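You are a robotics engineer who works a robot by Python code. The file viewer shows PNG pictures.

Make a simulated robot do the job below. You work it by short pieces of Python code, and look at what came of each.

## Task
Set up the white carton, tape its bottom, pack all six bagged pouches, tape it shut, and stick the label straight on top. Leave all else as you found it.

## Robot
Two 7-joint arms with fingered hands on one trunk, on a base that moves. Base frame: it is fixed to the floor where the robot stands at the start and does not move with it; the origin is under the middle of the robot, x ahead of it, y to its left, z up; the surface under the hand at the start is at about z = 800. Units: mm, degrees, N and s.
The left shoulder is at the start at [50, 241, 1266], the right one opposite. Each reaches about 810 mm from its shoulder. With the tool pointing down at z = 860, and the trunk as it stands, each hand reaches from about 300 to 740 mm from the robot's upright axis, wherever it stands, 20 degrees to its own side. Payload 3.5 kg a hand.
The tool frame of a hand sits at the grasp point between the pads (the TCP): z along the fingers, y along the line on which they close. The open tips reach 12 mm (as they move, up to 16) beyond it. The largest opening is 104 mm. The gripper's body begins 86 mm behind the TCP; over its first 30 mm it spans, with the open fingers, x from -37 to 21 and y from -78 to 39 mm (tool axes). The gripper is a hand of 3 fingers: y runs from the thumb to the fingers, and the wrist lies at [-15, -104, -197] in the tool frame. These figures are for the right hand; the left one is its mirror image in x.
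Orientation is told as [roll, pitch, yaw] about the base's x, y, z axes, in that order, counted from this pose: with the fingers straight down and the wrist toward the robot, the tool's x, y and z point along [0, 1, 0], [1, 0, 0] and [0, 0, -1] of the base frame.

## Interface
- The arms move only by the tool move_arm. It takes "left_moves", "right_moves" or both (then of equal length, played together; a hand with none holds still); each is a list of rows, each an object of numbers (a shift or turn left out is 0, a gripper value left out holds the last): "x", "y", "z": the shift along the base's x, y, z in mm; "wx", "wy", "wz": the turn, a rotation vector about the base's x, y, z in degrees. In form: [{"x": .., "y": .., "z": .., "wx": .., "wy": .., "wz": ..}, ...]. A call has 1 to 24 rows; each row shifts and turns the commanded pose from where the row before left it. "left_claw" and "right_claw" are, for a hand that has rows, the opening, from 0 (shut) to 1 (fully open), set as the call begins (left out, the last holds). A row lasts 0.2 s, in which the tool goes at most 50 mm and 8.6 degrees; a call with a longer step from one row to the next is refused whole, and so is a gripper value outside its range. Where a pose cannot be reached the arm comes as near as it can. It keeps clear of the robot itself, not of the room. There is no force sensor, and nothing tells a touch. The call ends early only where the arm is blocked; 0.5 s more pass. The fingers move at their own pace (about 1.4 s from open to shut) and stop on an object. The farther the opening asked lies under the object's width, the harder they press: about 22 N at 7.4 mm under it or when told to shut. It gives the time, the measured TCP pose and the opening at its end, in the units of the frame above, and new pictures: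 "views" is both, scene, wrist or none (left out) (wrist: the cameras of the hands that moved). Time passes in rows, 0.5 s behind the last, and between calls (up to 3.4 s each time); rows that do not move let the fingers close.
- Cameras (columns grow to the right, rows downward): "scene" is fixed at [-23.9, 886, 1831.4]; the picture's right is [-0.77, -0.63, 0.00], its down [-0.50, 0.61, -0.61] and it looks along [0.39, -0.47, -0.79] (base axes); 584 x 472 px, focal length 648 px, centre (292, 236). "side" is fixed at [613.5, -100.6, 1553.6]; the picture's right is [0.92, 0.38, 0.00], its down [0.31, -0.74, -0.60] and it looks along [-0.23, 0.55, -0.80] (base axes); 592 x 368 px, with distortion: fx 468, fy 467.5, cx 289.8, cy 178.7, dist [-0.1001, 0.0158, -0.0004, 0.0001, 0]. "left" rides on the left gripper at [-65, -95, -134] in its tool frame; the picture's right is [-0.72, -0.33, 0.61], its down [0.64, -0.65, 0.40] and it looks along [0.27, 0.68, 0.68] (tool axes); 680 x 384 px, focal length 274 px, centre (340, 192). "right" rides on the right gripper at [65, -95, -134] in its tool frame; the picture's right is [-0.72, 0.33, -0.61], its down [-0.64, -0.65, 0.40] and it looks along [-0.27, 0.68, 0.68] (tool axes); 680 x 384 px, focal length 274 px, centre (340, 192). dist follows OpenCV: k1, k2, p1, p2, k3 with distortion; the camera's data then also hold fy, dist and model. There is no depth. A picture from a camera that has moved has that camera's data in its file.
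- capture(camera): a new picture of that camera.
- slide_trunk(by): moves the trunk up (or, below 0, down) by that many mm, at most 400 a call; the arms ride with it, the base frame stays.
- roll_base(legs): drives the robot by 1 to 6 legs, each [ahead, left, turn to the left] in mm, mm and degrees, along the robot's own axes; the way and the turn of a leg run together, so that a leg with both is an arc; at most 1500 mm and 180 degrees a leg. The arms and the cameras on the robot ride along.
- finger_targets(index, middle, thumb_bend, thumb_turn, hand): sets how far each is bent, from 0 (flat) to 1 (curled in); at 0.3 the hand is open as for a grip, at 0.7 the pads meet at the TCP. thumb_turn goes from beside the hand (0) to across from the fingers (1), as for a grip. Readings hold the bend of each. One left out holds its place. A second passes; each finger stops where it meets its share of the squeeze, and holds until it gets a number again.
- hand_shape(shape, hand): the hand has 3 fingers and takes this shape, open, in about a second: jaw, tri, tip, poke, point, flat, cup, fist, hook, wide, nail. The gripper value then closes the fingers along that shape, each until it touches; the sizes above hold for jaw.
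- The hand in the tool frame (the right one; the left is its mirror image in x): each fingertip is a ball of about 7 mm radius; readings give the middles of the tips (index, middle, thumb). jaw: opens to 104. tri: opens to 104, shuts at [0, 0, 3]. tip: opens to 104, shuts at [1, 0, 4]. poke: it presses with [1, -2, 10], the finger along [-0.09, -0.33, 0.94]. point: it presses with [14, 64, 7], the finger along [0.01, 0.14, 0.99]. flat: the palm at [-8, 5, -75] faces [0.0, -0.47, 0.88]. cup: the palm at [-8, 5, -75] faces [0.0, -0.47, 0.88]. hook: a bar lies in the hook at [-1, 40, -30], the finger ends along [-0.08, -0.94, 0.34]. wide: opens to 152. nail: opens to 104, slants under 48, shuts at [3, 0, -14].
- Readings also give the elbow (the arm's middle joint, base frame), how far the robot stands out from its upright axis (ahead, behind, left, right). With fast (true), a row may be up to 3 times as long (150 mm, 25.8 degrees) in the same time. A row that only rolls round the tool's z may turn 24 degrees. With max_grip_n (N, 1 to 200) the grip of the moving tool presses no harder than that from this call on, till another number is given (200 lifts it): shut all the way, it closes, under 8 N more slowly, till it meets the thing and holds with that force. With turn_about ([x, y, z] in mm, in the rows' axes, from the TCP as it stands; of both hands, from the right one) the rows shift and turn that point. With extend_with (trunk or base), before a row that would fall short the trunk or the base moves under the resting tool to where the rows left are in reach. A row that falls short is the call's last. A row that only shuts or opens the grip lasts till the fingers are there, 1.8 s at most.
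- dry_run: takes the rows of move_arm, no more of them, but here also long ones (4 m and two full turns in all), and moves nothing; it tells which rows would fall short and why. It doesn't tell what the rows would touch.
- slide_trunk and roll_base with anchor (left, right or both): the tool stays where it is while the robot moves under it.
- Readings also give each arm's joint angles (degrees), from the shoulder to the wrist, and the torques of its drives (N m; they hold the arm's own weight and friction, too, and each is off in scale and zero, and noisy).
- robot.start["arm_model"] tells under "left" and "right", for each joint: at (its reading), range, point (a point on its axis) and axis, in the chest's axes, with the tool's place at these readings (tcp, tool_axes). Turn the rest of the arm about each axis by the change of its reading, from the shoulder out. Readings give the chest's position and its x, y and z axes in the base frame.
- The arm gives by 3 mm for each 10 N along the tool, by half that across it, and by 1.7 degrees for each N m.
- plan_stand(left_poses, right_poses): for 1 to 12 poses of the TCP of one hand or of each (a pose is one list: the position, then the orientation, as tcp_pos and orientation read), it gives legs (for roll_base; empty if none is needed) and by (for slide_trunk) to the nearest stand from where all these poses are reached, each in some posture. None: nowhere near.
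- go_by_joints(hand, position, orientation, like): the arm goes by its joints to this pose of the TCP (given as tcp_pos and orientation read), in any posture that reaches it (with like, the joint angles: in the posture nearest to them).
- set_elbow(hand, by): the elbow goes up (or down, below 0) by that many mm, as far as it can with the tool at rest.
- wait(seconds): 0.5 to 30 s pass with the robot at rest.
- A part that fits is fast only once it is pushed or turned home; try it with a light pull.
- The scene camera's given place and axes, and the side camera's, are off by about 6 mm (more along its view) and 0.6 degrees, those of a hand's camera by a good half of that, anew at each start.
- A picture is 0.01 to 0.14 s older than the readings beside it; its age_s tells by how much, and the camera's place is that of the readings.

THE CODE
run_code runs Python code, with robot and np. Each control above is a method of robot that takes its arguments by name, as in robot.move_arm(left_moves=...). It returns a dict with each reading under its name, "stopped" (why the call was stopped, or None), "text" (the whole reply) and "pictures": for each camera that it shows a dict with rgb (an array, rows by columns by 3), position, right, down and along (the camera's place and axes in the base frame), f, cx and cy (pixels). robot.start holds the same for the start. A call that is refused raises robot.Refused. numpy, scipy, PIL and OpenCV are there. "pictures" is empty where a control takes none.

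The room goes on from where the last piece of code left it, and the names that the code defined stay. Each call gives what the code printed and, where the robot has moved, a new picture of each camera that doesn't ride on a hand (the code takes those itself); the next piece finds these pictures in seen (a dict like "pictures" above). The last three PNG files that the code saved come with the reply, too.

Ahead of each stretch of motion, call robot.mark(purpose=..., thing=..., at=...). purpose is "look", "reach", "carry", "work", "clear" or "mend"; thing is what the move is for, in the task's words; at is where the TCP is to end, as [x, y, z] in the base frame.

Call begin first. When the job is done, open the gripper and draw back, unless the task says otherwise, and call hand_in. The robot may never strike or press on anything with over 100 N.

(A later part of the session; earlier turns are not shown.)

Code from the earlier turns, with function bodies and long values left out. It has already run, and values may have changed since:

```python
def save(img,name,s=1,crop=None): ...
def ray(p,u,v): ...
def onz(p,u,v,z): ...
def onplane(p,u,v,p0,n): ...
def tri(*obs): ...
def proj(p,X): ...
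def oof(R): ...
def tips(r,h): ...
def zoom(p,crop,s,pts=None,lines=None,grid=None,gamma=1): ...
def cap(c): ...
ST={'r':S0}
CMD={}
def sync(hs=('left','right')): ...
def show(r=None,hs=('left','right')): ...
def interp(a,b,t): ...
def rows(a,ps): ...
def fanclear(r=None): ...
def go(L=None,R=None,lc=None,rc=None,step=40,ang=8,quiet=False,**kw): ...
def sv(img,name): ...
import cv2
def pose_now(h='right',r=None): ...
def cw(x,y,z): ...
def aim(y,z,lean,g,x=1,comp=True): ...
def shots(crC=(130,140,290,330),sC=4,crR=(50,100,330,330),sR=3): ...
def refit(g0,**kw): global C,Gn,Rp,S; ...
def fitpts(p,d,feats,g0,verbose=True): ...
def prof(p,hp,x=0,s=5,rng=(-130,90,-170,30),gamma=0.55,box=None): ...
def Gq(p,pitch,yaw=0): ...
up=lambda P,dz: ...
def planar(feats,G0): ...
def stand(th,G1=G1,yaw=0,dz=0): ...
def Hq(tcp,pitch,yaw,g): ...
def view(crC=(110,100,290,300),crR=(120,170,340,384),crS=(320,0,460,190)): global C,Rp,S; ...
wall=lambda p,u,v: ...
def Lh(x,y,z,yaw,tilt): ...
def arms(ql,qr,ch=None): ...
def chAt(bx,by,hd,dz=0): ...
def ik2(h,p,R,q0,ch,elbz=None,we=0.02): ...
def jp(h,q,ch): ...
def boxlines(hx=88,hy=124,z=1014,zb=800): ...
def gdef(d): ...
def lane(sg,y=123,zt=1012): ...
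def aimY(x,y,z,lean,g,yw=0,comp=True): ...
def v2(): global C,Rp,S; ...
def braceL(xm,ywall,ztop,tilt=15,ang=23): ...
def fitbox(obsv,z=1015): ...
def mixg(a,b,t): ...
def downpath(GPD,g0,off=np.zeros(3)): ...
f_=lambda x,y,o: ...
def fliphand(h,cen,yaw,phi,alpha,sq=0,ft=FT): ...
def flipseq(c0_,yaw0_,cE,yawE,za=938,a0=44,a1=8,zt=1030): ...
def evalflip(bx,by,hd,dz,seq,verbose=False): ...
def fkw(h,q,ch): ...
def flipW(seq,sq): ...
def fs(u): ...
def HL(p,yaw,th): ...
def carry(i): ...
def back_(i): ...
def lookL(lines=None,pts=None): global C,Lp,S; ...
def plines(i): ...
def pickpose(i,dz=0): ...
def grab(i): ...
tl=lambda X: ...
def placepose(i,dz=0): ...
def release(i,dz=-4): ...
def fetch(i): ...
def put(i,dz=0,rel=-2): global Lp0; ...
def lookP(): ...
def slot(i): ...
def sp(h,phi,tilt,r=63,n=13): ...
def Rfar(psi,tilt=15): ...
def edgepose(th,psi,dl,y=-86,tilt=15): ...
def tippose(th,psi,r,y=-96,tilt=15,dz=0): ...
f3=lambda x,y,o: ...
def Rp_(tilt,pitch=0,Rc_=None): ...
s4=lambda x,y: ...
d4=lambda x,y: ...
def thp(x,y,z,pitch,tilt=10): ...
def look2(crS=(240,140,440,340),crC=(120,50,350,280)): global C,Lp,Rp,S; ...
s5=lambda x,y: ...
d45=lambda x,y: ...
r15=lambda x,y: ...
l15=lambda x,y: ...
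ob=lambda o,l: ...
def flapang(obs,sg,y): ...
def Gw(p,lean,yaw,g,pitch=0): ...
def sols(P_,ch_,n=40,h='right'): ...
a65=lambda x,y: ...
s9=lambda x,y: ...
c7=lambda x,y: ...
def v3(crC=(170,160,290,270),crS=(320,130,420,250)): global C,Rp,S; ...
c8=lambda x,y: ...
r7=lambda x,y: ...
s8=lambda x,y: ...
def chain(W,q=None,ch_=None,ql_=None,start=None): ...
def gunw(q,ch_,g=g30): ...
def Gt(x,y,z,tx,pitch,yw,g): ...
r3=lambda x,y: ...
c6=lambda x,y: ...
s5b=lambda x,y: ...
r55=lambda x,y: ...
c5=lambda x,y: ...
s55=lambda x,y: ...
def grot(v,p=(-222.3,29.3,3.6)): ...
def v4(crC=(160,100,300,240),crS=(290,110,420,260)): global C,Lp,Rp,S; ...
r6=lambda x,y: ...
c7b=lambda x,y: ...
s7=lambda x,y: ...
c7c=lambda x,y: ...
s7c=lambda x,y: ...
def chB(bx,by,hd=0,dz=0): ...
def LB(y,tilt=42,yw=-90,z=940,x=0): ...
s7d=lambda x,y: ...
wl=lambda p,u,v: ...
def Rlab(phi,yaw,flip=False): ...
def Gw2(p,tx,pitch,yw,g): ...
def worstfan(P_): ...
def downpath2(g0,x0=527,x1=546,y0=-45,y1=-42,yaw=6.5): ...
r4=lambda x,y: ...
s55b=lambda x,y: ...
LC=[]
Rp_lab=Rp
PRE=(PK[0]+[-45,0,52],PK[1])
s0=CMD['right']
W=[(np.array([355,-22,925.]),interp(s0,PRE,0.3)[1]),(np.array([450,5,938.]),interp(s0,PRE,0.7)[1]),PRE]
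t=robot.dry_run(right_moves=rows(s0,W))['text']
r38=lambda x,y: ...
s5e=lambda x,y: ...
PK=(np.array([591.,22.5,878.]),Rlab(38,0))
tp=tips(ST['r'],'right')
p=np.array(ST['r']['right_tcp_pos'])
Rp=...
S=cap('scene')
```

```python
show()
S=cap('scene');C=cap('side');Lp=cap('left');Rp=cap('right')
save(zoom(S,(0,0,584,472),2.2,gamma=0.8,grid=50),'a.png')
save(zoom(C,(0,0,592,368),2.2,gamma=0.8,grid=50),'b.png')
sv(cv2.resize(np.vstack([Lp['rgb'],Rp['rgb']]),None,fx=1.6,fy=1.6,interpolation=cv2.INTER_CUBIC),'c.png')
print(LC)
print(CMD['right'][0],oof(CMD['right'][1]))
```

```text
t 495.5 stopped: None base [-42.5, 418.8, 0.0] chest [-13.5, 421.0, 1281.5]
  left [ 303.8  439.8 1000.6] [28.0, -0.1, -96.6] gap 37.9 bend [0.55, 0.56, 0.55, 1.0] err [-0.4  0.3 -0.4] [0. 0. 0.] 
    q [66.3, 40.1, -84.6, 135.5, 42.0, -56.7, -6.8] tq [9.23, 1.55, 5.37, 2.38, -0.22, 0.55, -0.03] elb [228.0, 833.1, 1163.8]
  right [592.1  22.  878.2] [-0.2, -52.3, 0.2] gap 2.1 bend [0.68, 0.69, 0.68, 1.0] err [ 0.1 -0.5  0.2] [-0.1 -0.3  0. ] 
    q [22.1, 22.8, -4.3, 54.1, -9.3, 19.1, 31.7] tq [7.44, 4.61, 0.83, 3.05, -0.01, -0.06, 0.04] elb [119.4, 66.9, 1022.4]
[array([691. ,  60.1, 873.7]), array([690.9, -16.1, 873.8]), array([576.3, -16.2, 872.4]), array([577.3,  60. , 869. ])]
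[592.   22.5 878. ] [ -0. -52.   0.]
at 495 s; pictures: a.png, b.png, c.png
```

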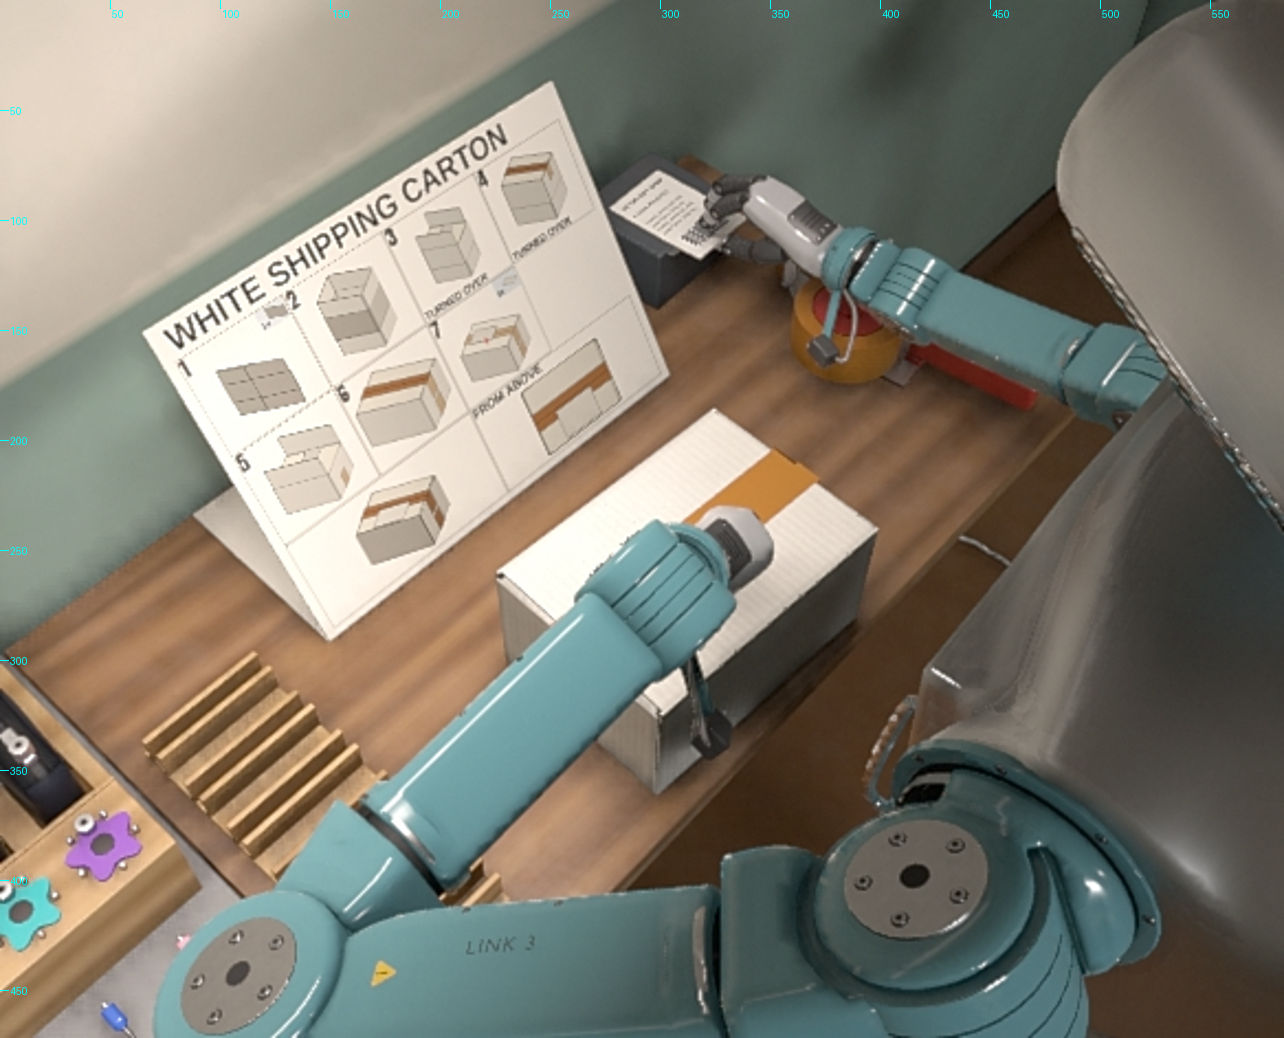

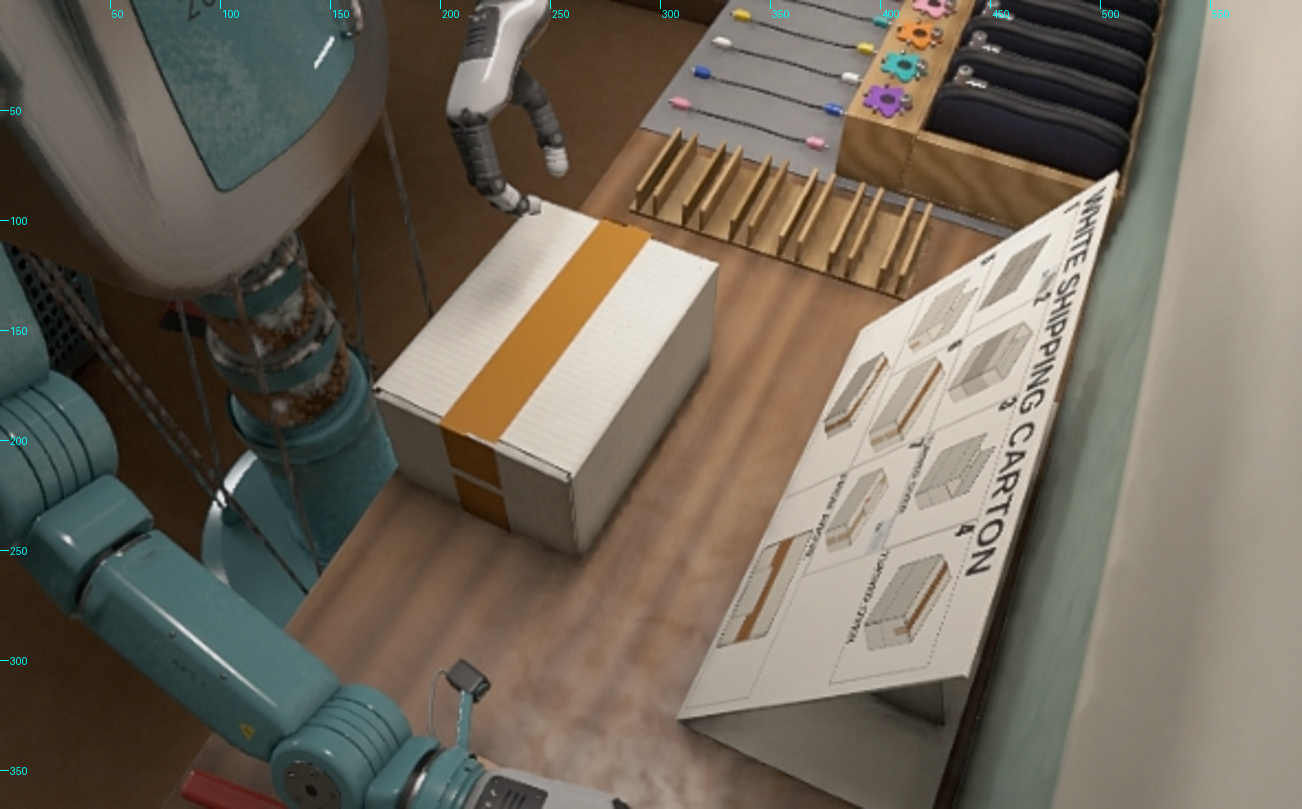

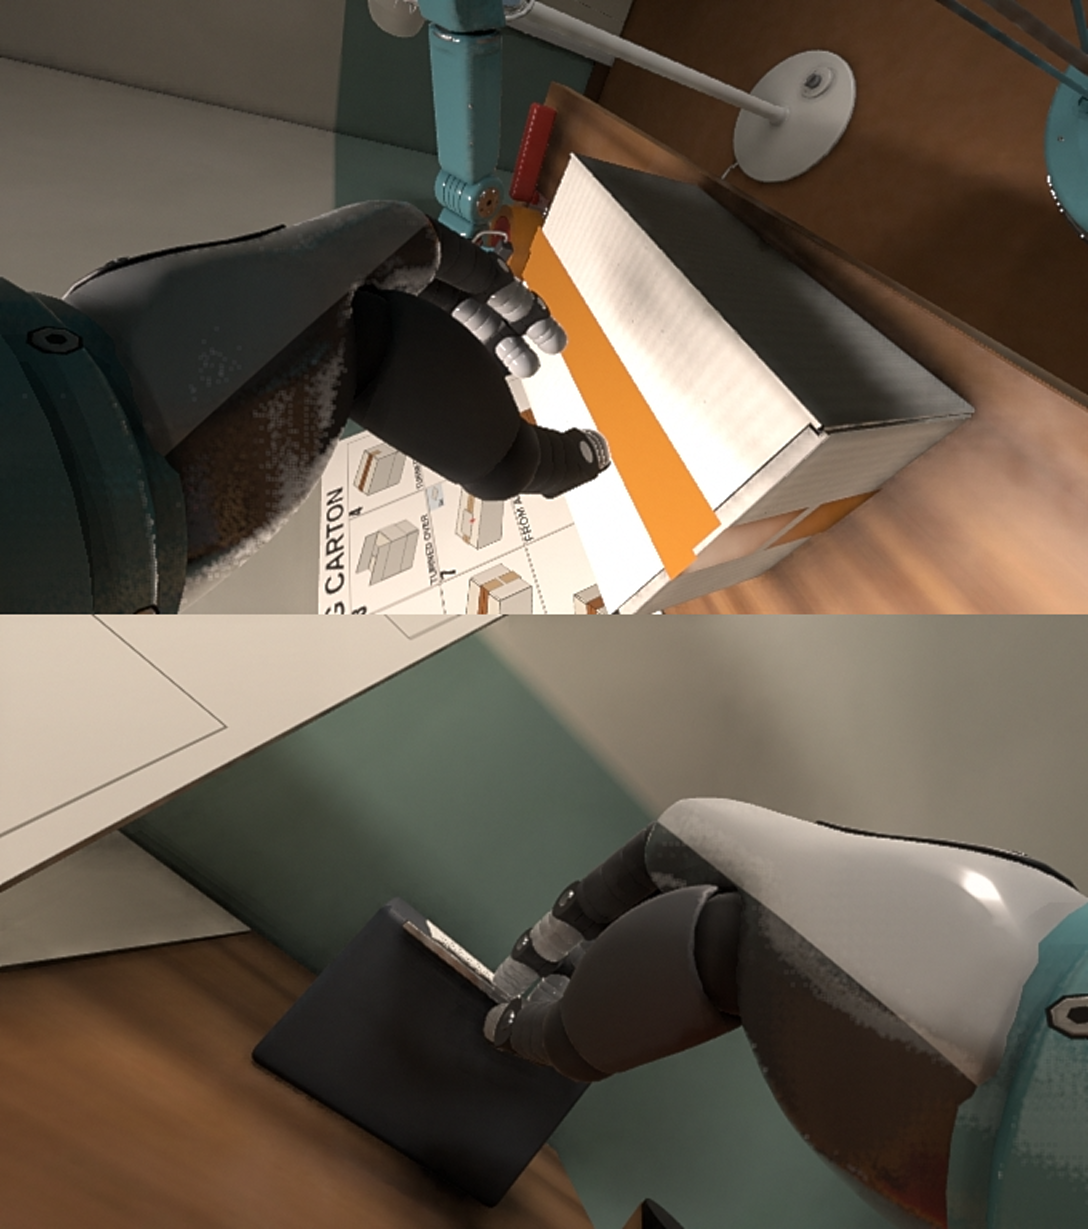

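```python
save(zoom(S,(260,55,390,155),9,gamma=0.8,grid=10,pts=[np.array(x) for x in LC]),'a.png')
save(zoom(Rp,(220,160,400,320),6.5,gamma=0.7,grid=10),'b.png')
save(zoom(C,(160,75,340,265),6,gamma=0.9,grid=10),'c.png')
print(Rp['position'])
```

```text
[434.1  80.7 884.8]
at 495 s; pictures: a.png, b.png, c.png
```

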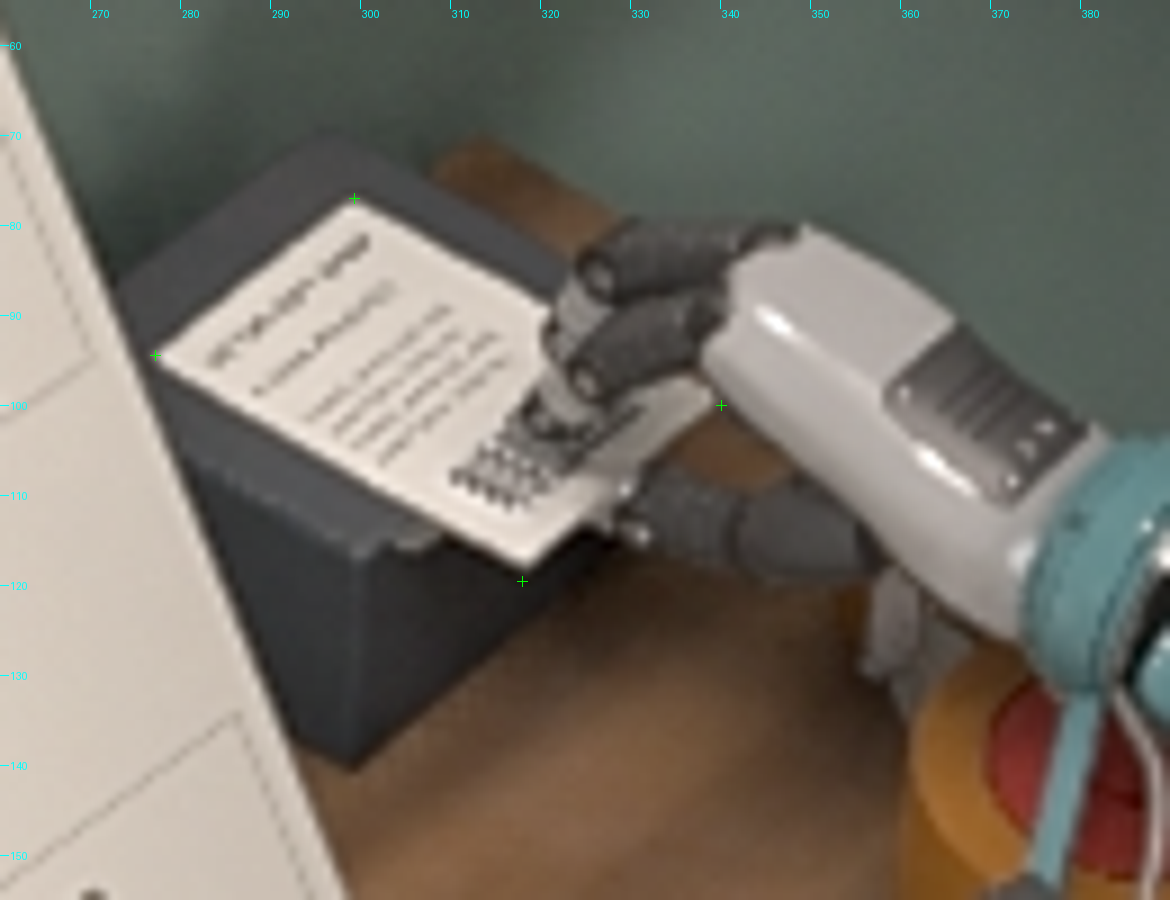

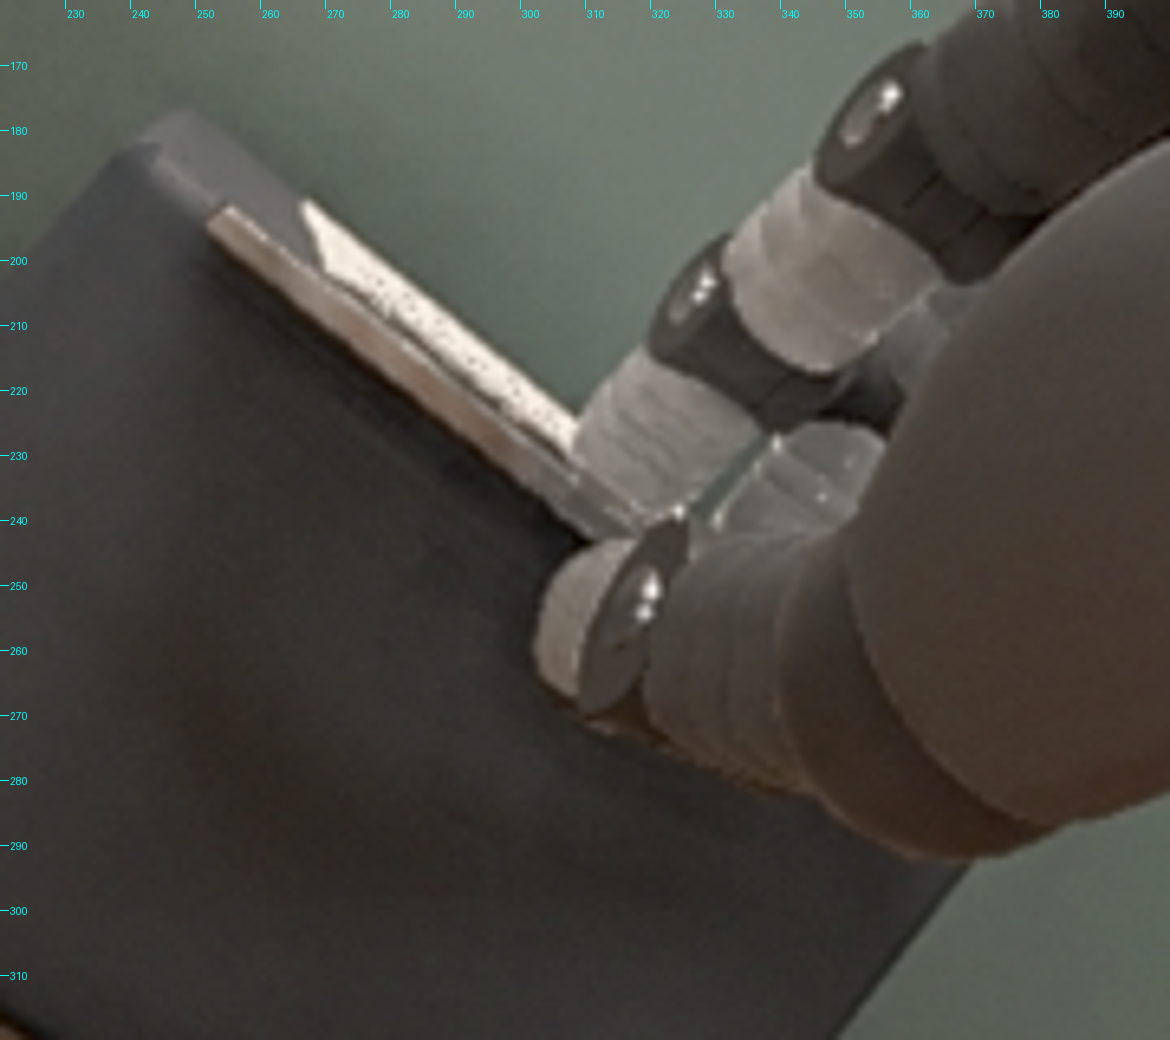

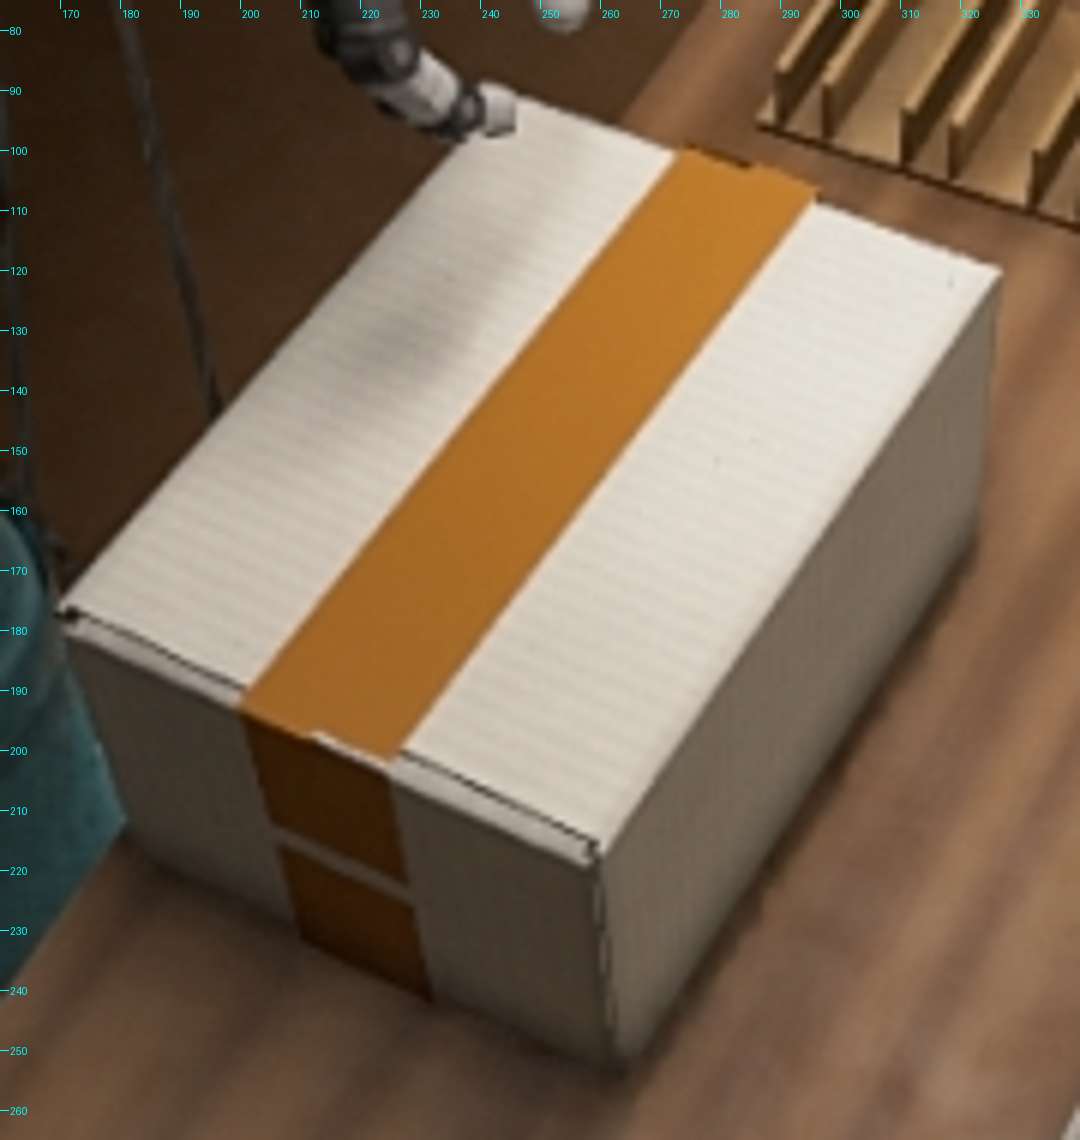

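```python
robot.mark(purpose='carry',thing='label',at=[586,22.5,903])
go(R=[(np.array([586,22.5,903.]),Rlab(38,0))],step=8)
S=cap('scene');C=cap('side');Lp=cap('left');Rp=cap('right')
save(zoom(S,(260,45,390,145),9,gamma=0.8,grid=10,pts=[np.array(x) for x in LC]),'a.png')
save(zoom(Rp,(160,140,400,340),5,gamma=0.7,grid=10),'b.png')
```

```text
t 496.8 stopped: None base [-42.6, 418.8, 0.1] chest [-13.0, 420.9, 1281.5]
  right [585.5  22.7 900.9] [-0.2, -51.9, 0.2] gap 2.9 bend [0.71, 0.7, 0.68, 1.0] err [-0.5  0.2 -2.1] [-0.1  0.1  0. ] 
    q [18.6, 25.4, -4.9, 63.8, -8.4, 12.4, 33.8] tq [10.76, 4.61, 2.51, 4.65, 0.16, 0.9, 0.09] elb [100.7, 52.3, 1019.9]
at 497 s; pictures: scene, side, a.png, b.png
```

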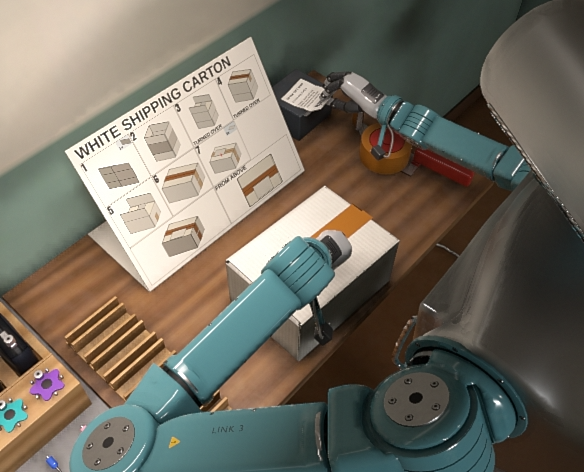

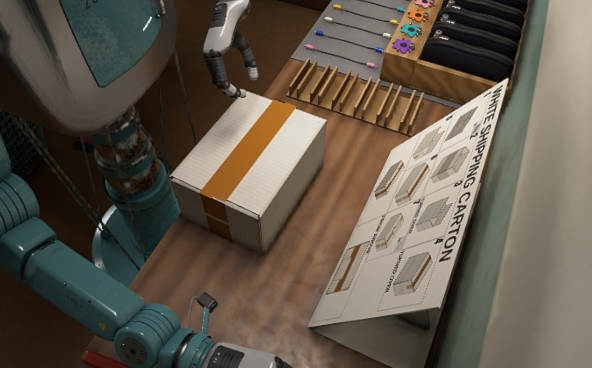

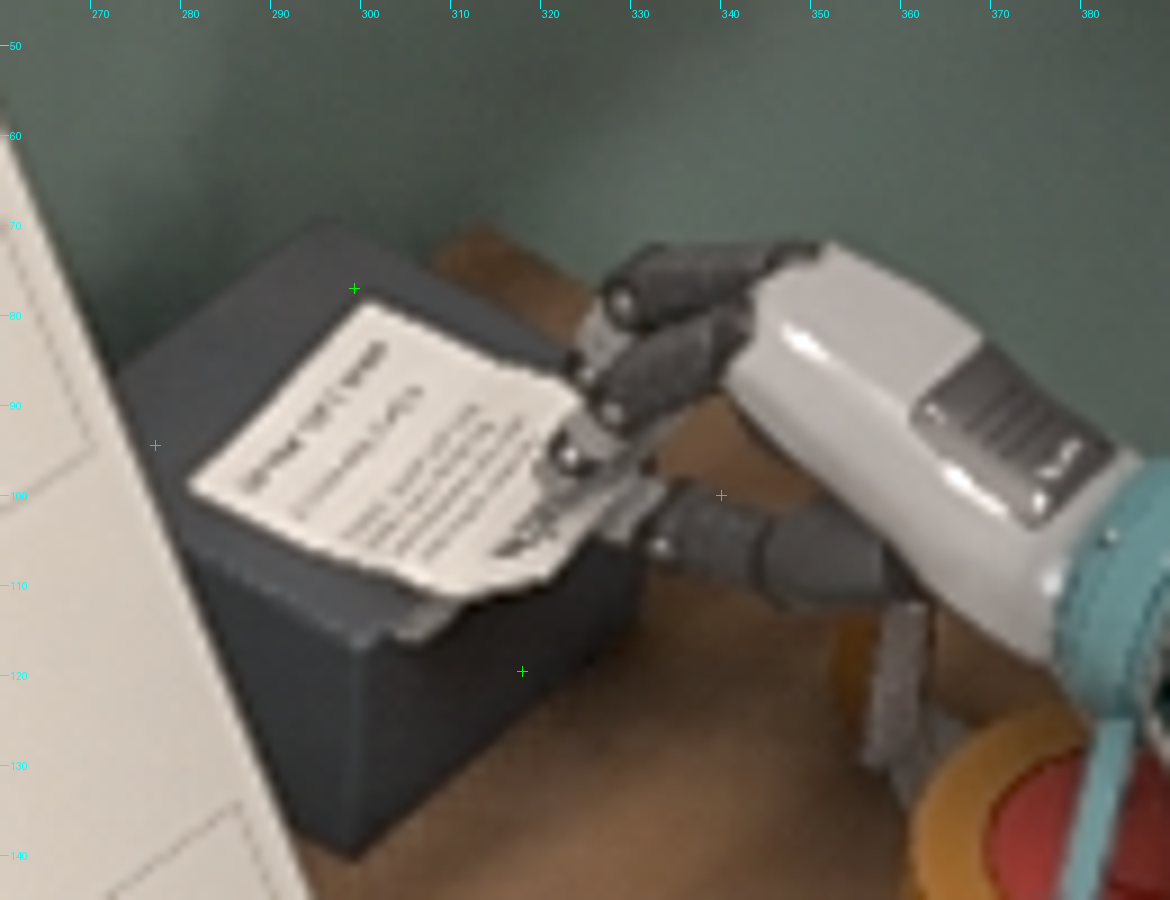

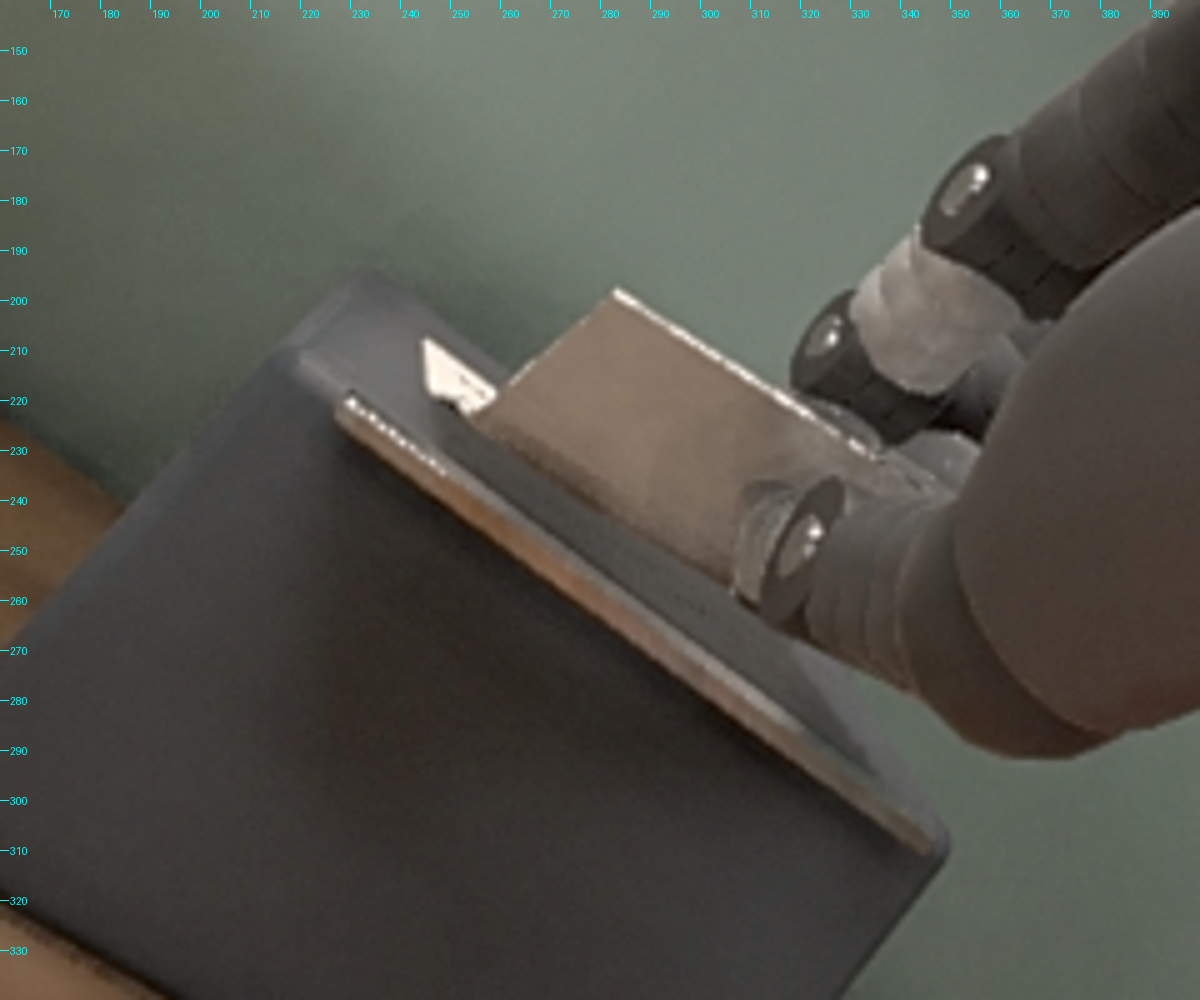

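```python
print([onz(S,*uv,875).round(1) for uv in [(281,99),(300.5,78.5)]])
print(tips(ST['r'],'right').round(1), ST['r']['right_fingertips'])
W=[(np.array([572,22.5,945.]),Rlab(38,0)),(np.array([535,30,1010.]),Rlab(38,5))]
chain(W)
robot.mark(purpose='carry',thing='label',at=[535,30,1010])
go(R=W,step=15)
S=cap('scene');C=cap('side');Lp=cap('left');Rp=cap('right')
save(zoom(S,(260,15,410,145),8,gamma=0.8,grid=10),'a.png')
save(zoom(Rp,(160,140,400,380),4.5,gamma=0.7,grid=10),'b.png')
save(zoom(C,(120,220,340,368),5,gamma=0.7,grid=10),'c.png')
```

```text
[array([674.6,  66.9, 875. ]), array([685. , -12.8, 875. ])]
[[589.9  29.9 902.3]
 [592.5  11.1 904.2]
 [583.3  22.1 895. ]] [[7.2, 3.9, 2.6], [-11.6, 6.9, 3.5], [-0.6, -6.0, 1.9]]
    [572.  22. 945.] [13. 30. -5. 78. -6.  3. 37.] 0.0 [  76.   31. 1026.] [352.   8. 984.] fan 181 arms 428.0
    [ 535.   30. 1010.] [ 5. 43. -5. 97.  0. -5. 43.] 0.0 [  38.  -24. 1058.] [ 317.   -4. 1049.] fan 152 arms 443.0
t 499.0 stopped: None base [-42.6, 418.8, 0.1] chest [-13.2, 420.8, 1281.5]
  right [ 535.3   28.9 1011.1] [-0.3, -51.9, 5.0] gap 3.0 bend [0.71, 0.71, 0.68, 1.0] err [ 0.3 -1.1  1.1] [-0.2  0.1 -0.2] 
    q [5.1, 42.7, -4.6, 96.7, 0.3, -4.8, 42.1] tq [7.63, 6.95, 4.36, 3.76, 0.0, 0.82, 0.06] elb [38.0, -25.7, 1055.9]
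at 499 s; pictures: scene, side, a.png, b.png, c.png
```

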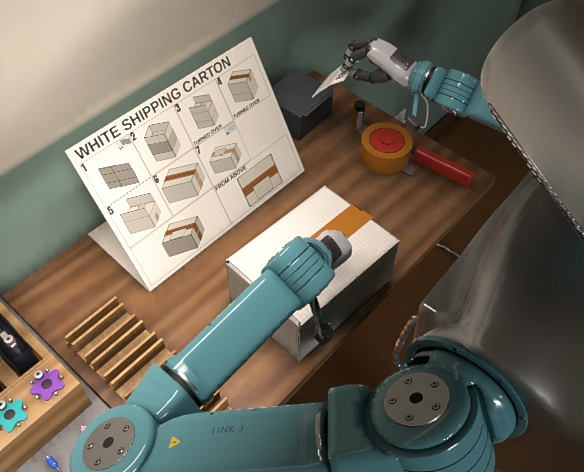

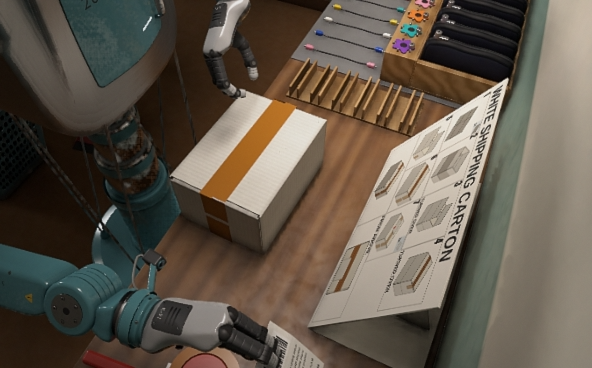

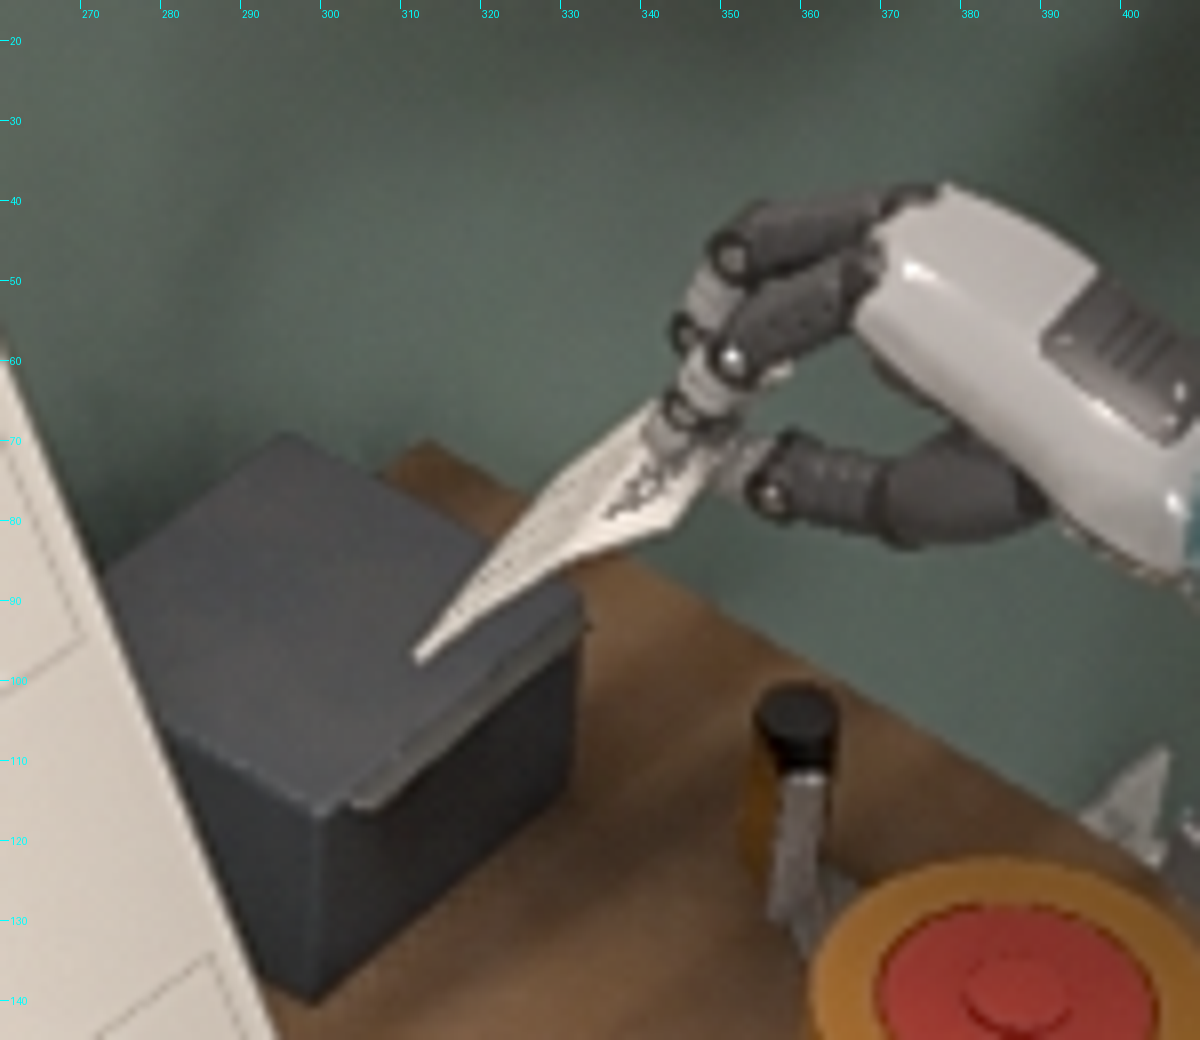

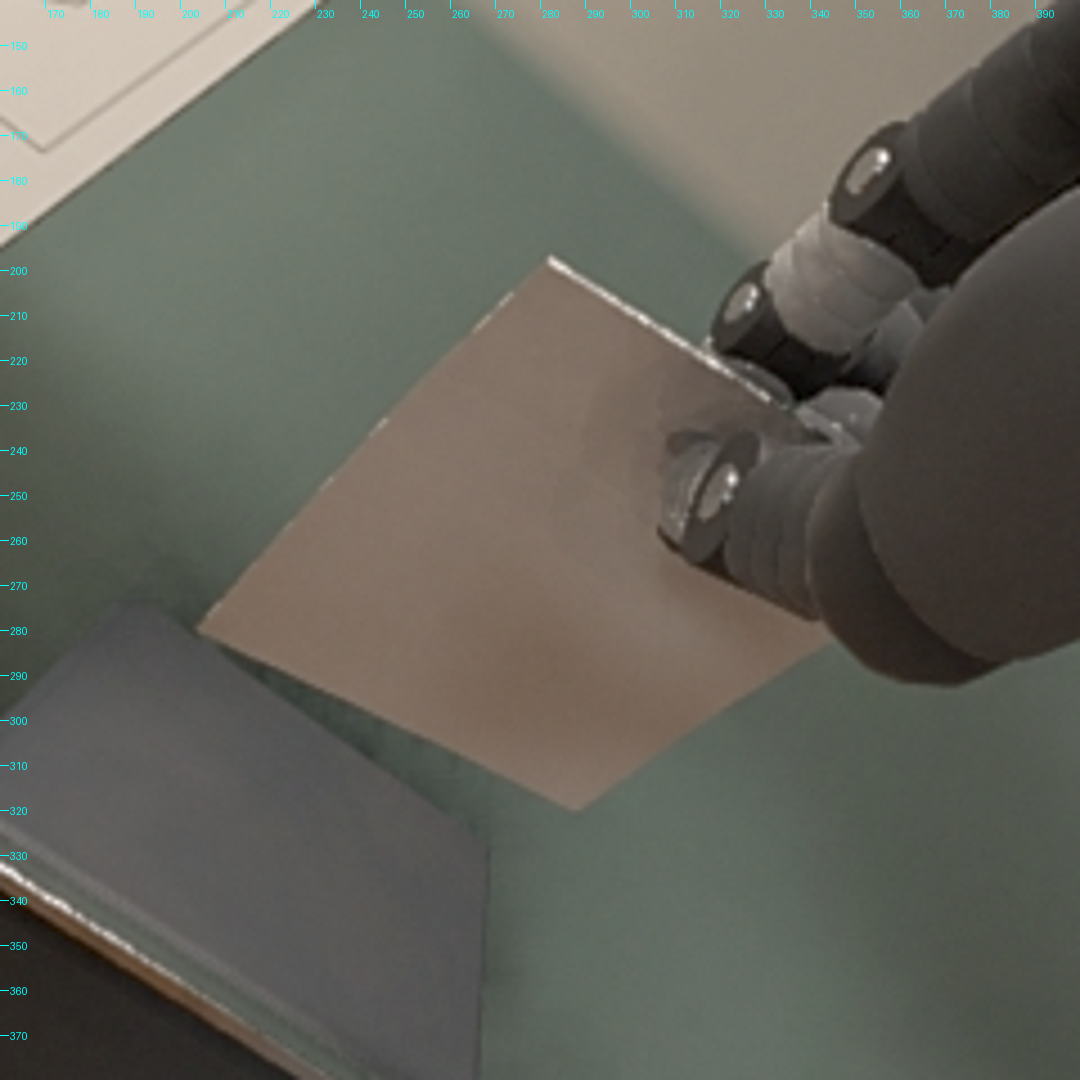

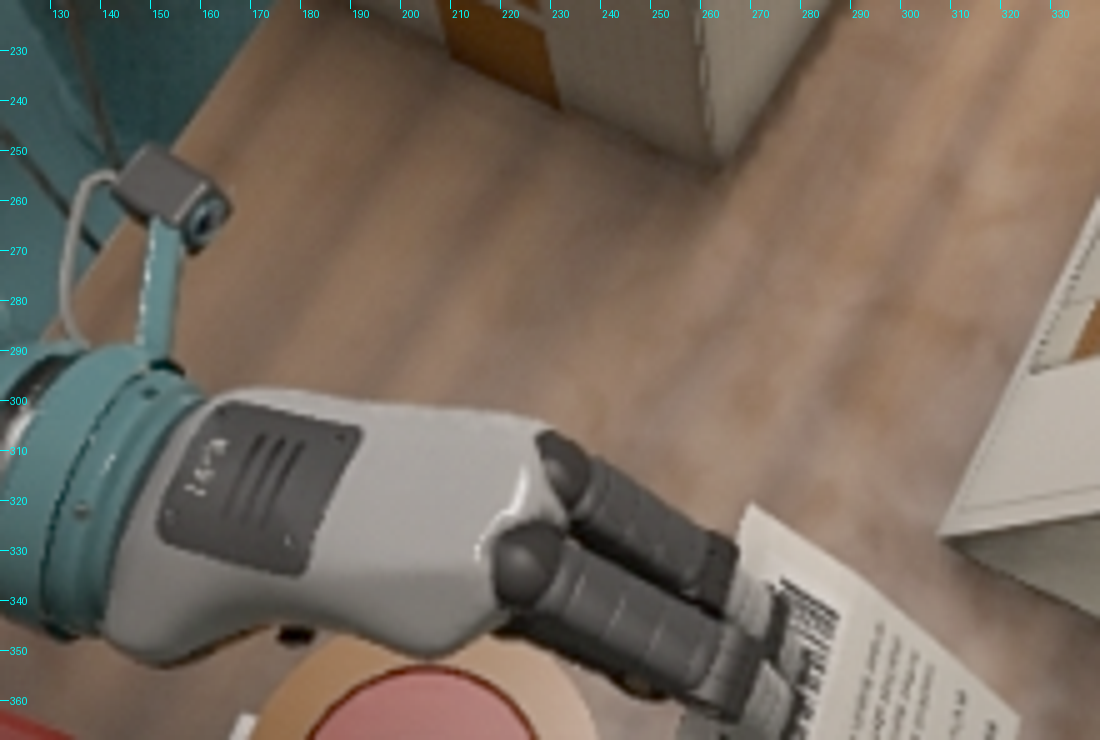

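```python
p,R=pose_now('right')
nl,e=tri((Rp,282,197),(S,344,80.5),(C,270.3,320.5));print('nl',nl.round(1),e.round(1),(R.T@(nl-p)).round(1))
fl,e=tri((Rp,203.5,280),(S,311.7,97.7),(C,324,363));print('fl',fl.round(1),e.round(1),(R.T@(fl-p)).round(1),np.linalg.norm(fl-nl))
o,d=ray(Rp,288.5,320.3)
for t in range(150,270,10):
    X=o+d/np.linalg.norm(d)*t;print(t,X.round(1),round(np.linalg.norm(X-fl),1),proj(S,X).round(1),(R.T@(X-p)).round(1))
save(zoom(S,(215,175,410,370),5.5,gamma=0.9,grid=10,lines=[[cw(a,b,931) for a,b in [(-86,-120),(86,-120),(86,120),(-86,120),(-86,-120)]]]),'a.png')
save(zoom(C,(160,75,340,265),6,gamma=0.9,grid=10,lines=[[cw(a,b,931) for a,b in [(-86,-120),(86,-120),(86,120),(-86,120),(-86,-120)]]]),'b.png')
```

```text
nl [ 516.8   67.5 1012.8] [0.7 0.5 0.7] [ 40.   -8.  -13.1]
fl [590.9  67.8 927.5] [0.5 0.4 0.7] [ 34.4 -29.5  97.6] 112.92947964258646
150 [506.8  26.9 969.7] 102.6 [358.6  89.2] [  0.5 -50.2   3. ]
160 [515.7  23.7 966.5] 95.5 [355.7  87.7] [ -3.4 -47.4  11.8]
170 [524.6  20.5 963.4] 88.9 [352.9  86.2] [ -7.3 -44.5  20.6]
180 [533.6  17.4 960.2] 83.0 [350.2  84.7] [-11.2 -41.7  29.3]
190 [542.5  14.2 957.1] 78.0 [347.4  83.2] [-15.1 -38.9  38.1]
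200 [551.5  11.  953.9] 74.0 [344.7  81.8] [-19.  -36.   46.8]
210 [560.4   7.8 950.8] 71.1 [342.   80.3] [-22.9 -33.2  55.6]
220 [569.3   4.6 947.6] 69.7 [339.4  78.9] [-26.8 -30.3  64.3]
230 [578.3   1.4 944.5] 69.6 [336.8  77.5] [-30.7 -27.5  73.1]
240 [587.2  -1.7 941.3] 70.9 [334.2  76.1] [-34.6 -24.6  81.9]
250 [596.2  -4.9 938.2] 73.6 [331.6  74.7] [-38.5 -21.8  90.6]
260 [605.1  -8.1 935. ] 77.5 [329.1  73.3] [-42.4 -19.   99.4]
at 499 s; pictures: a.png, b.png
```

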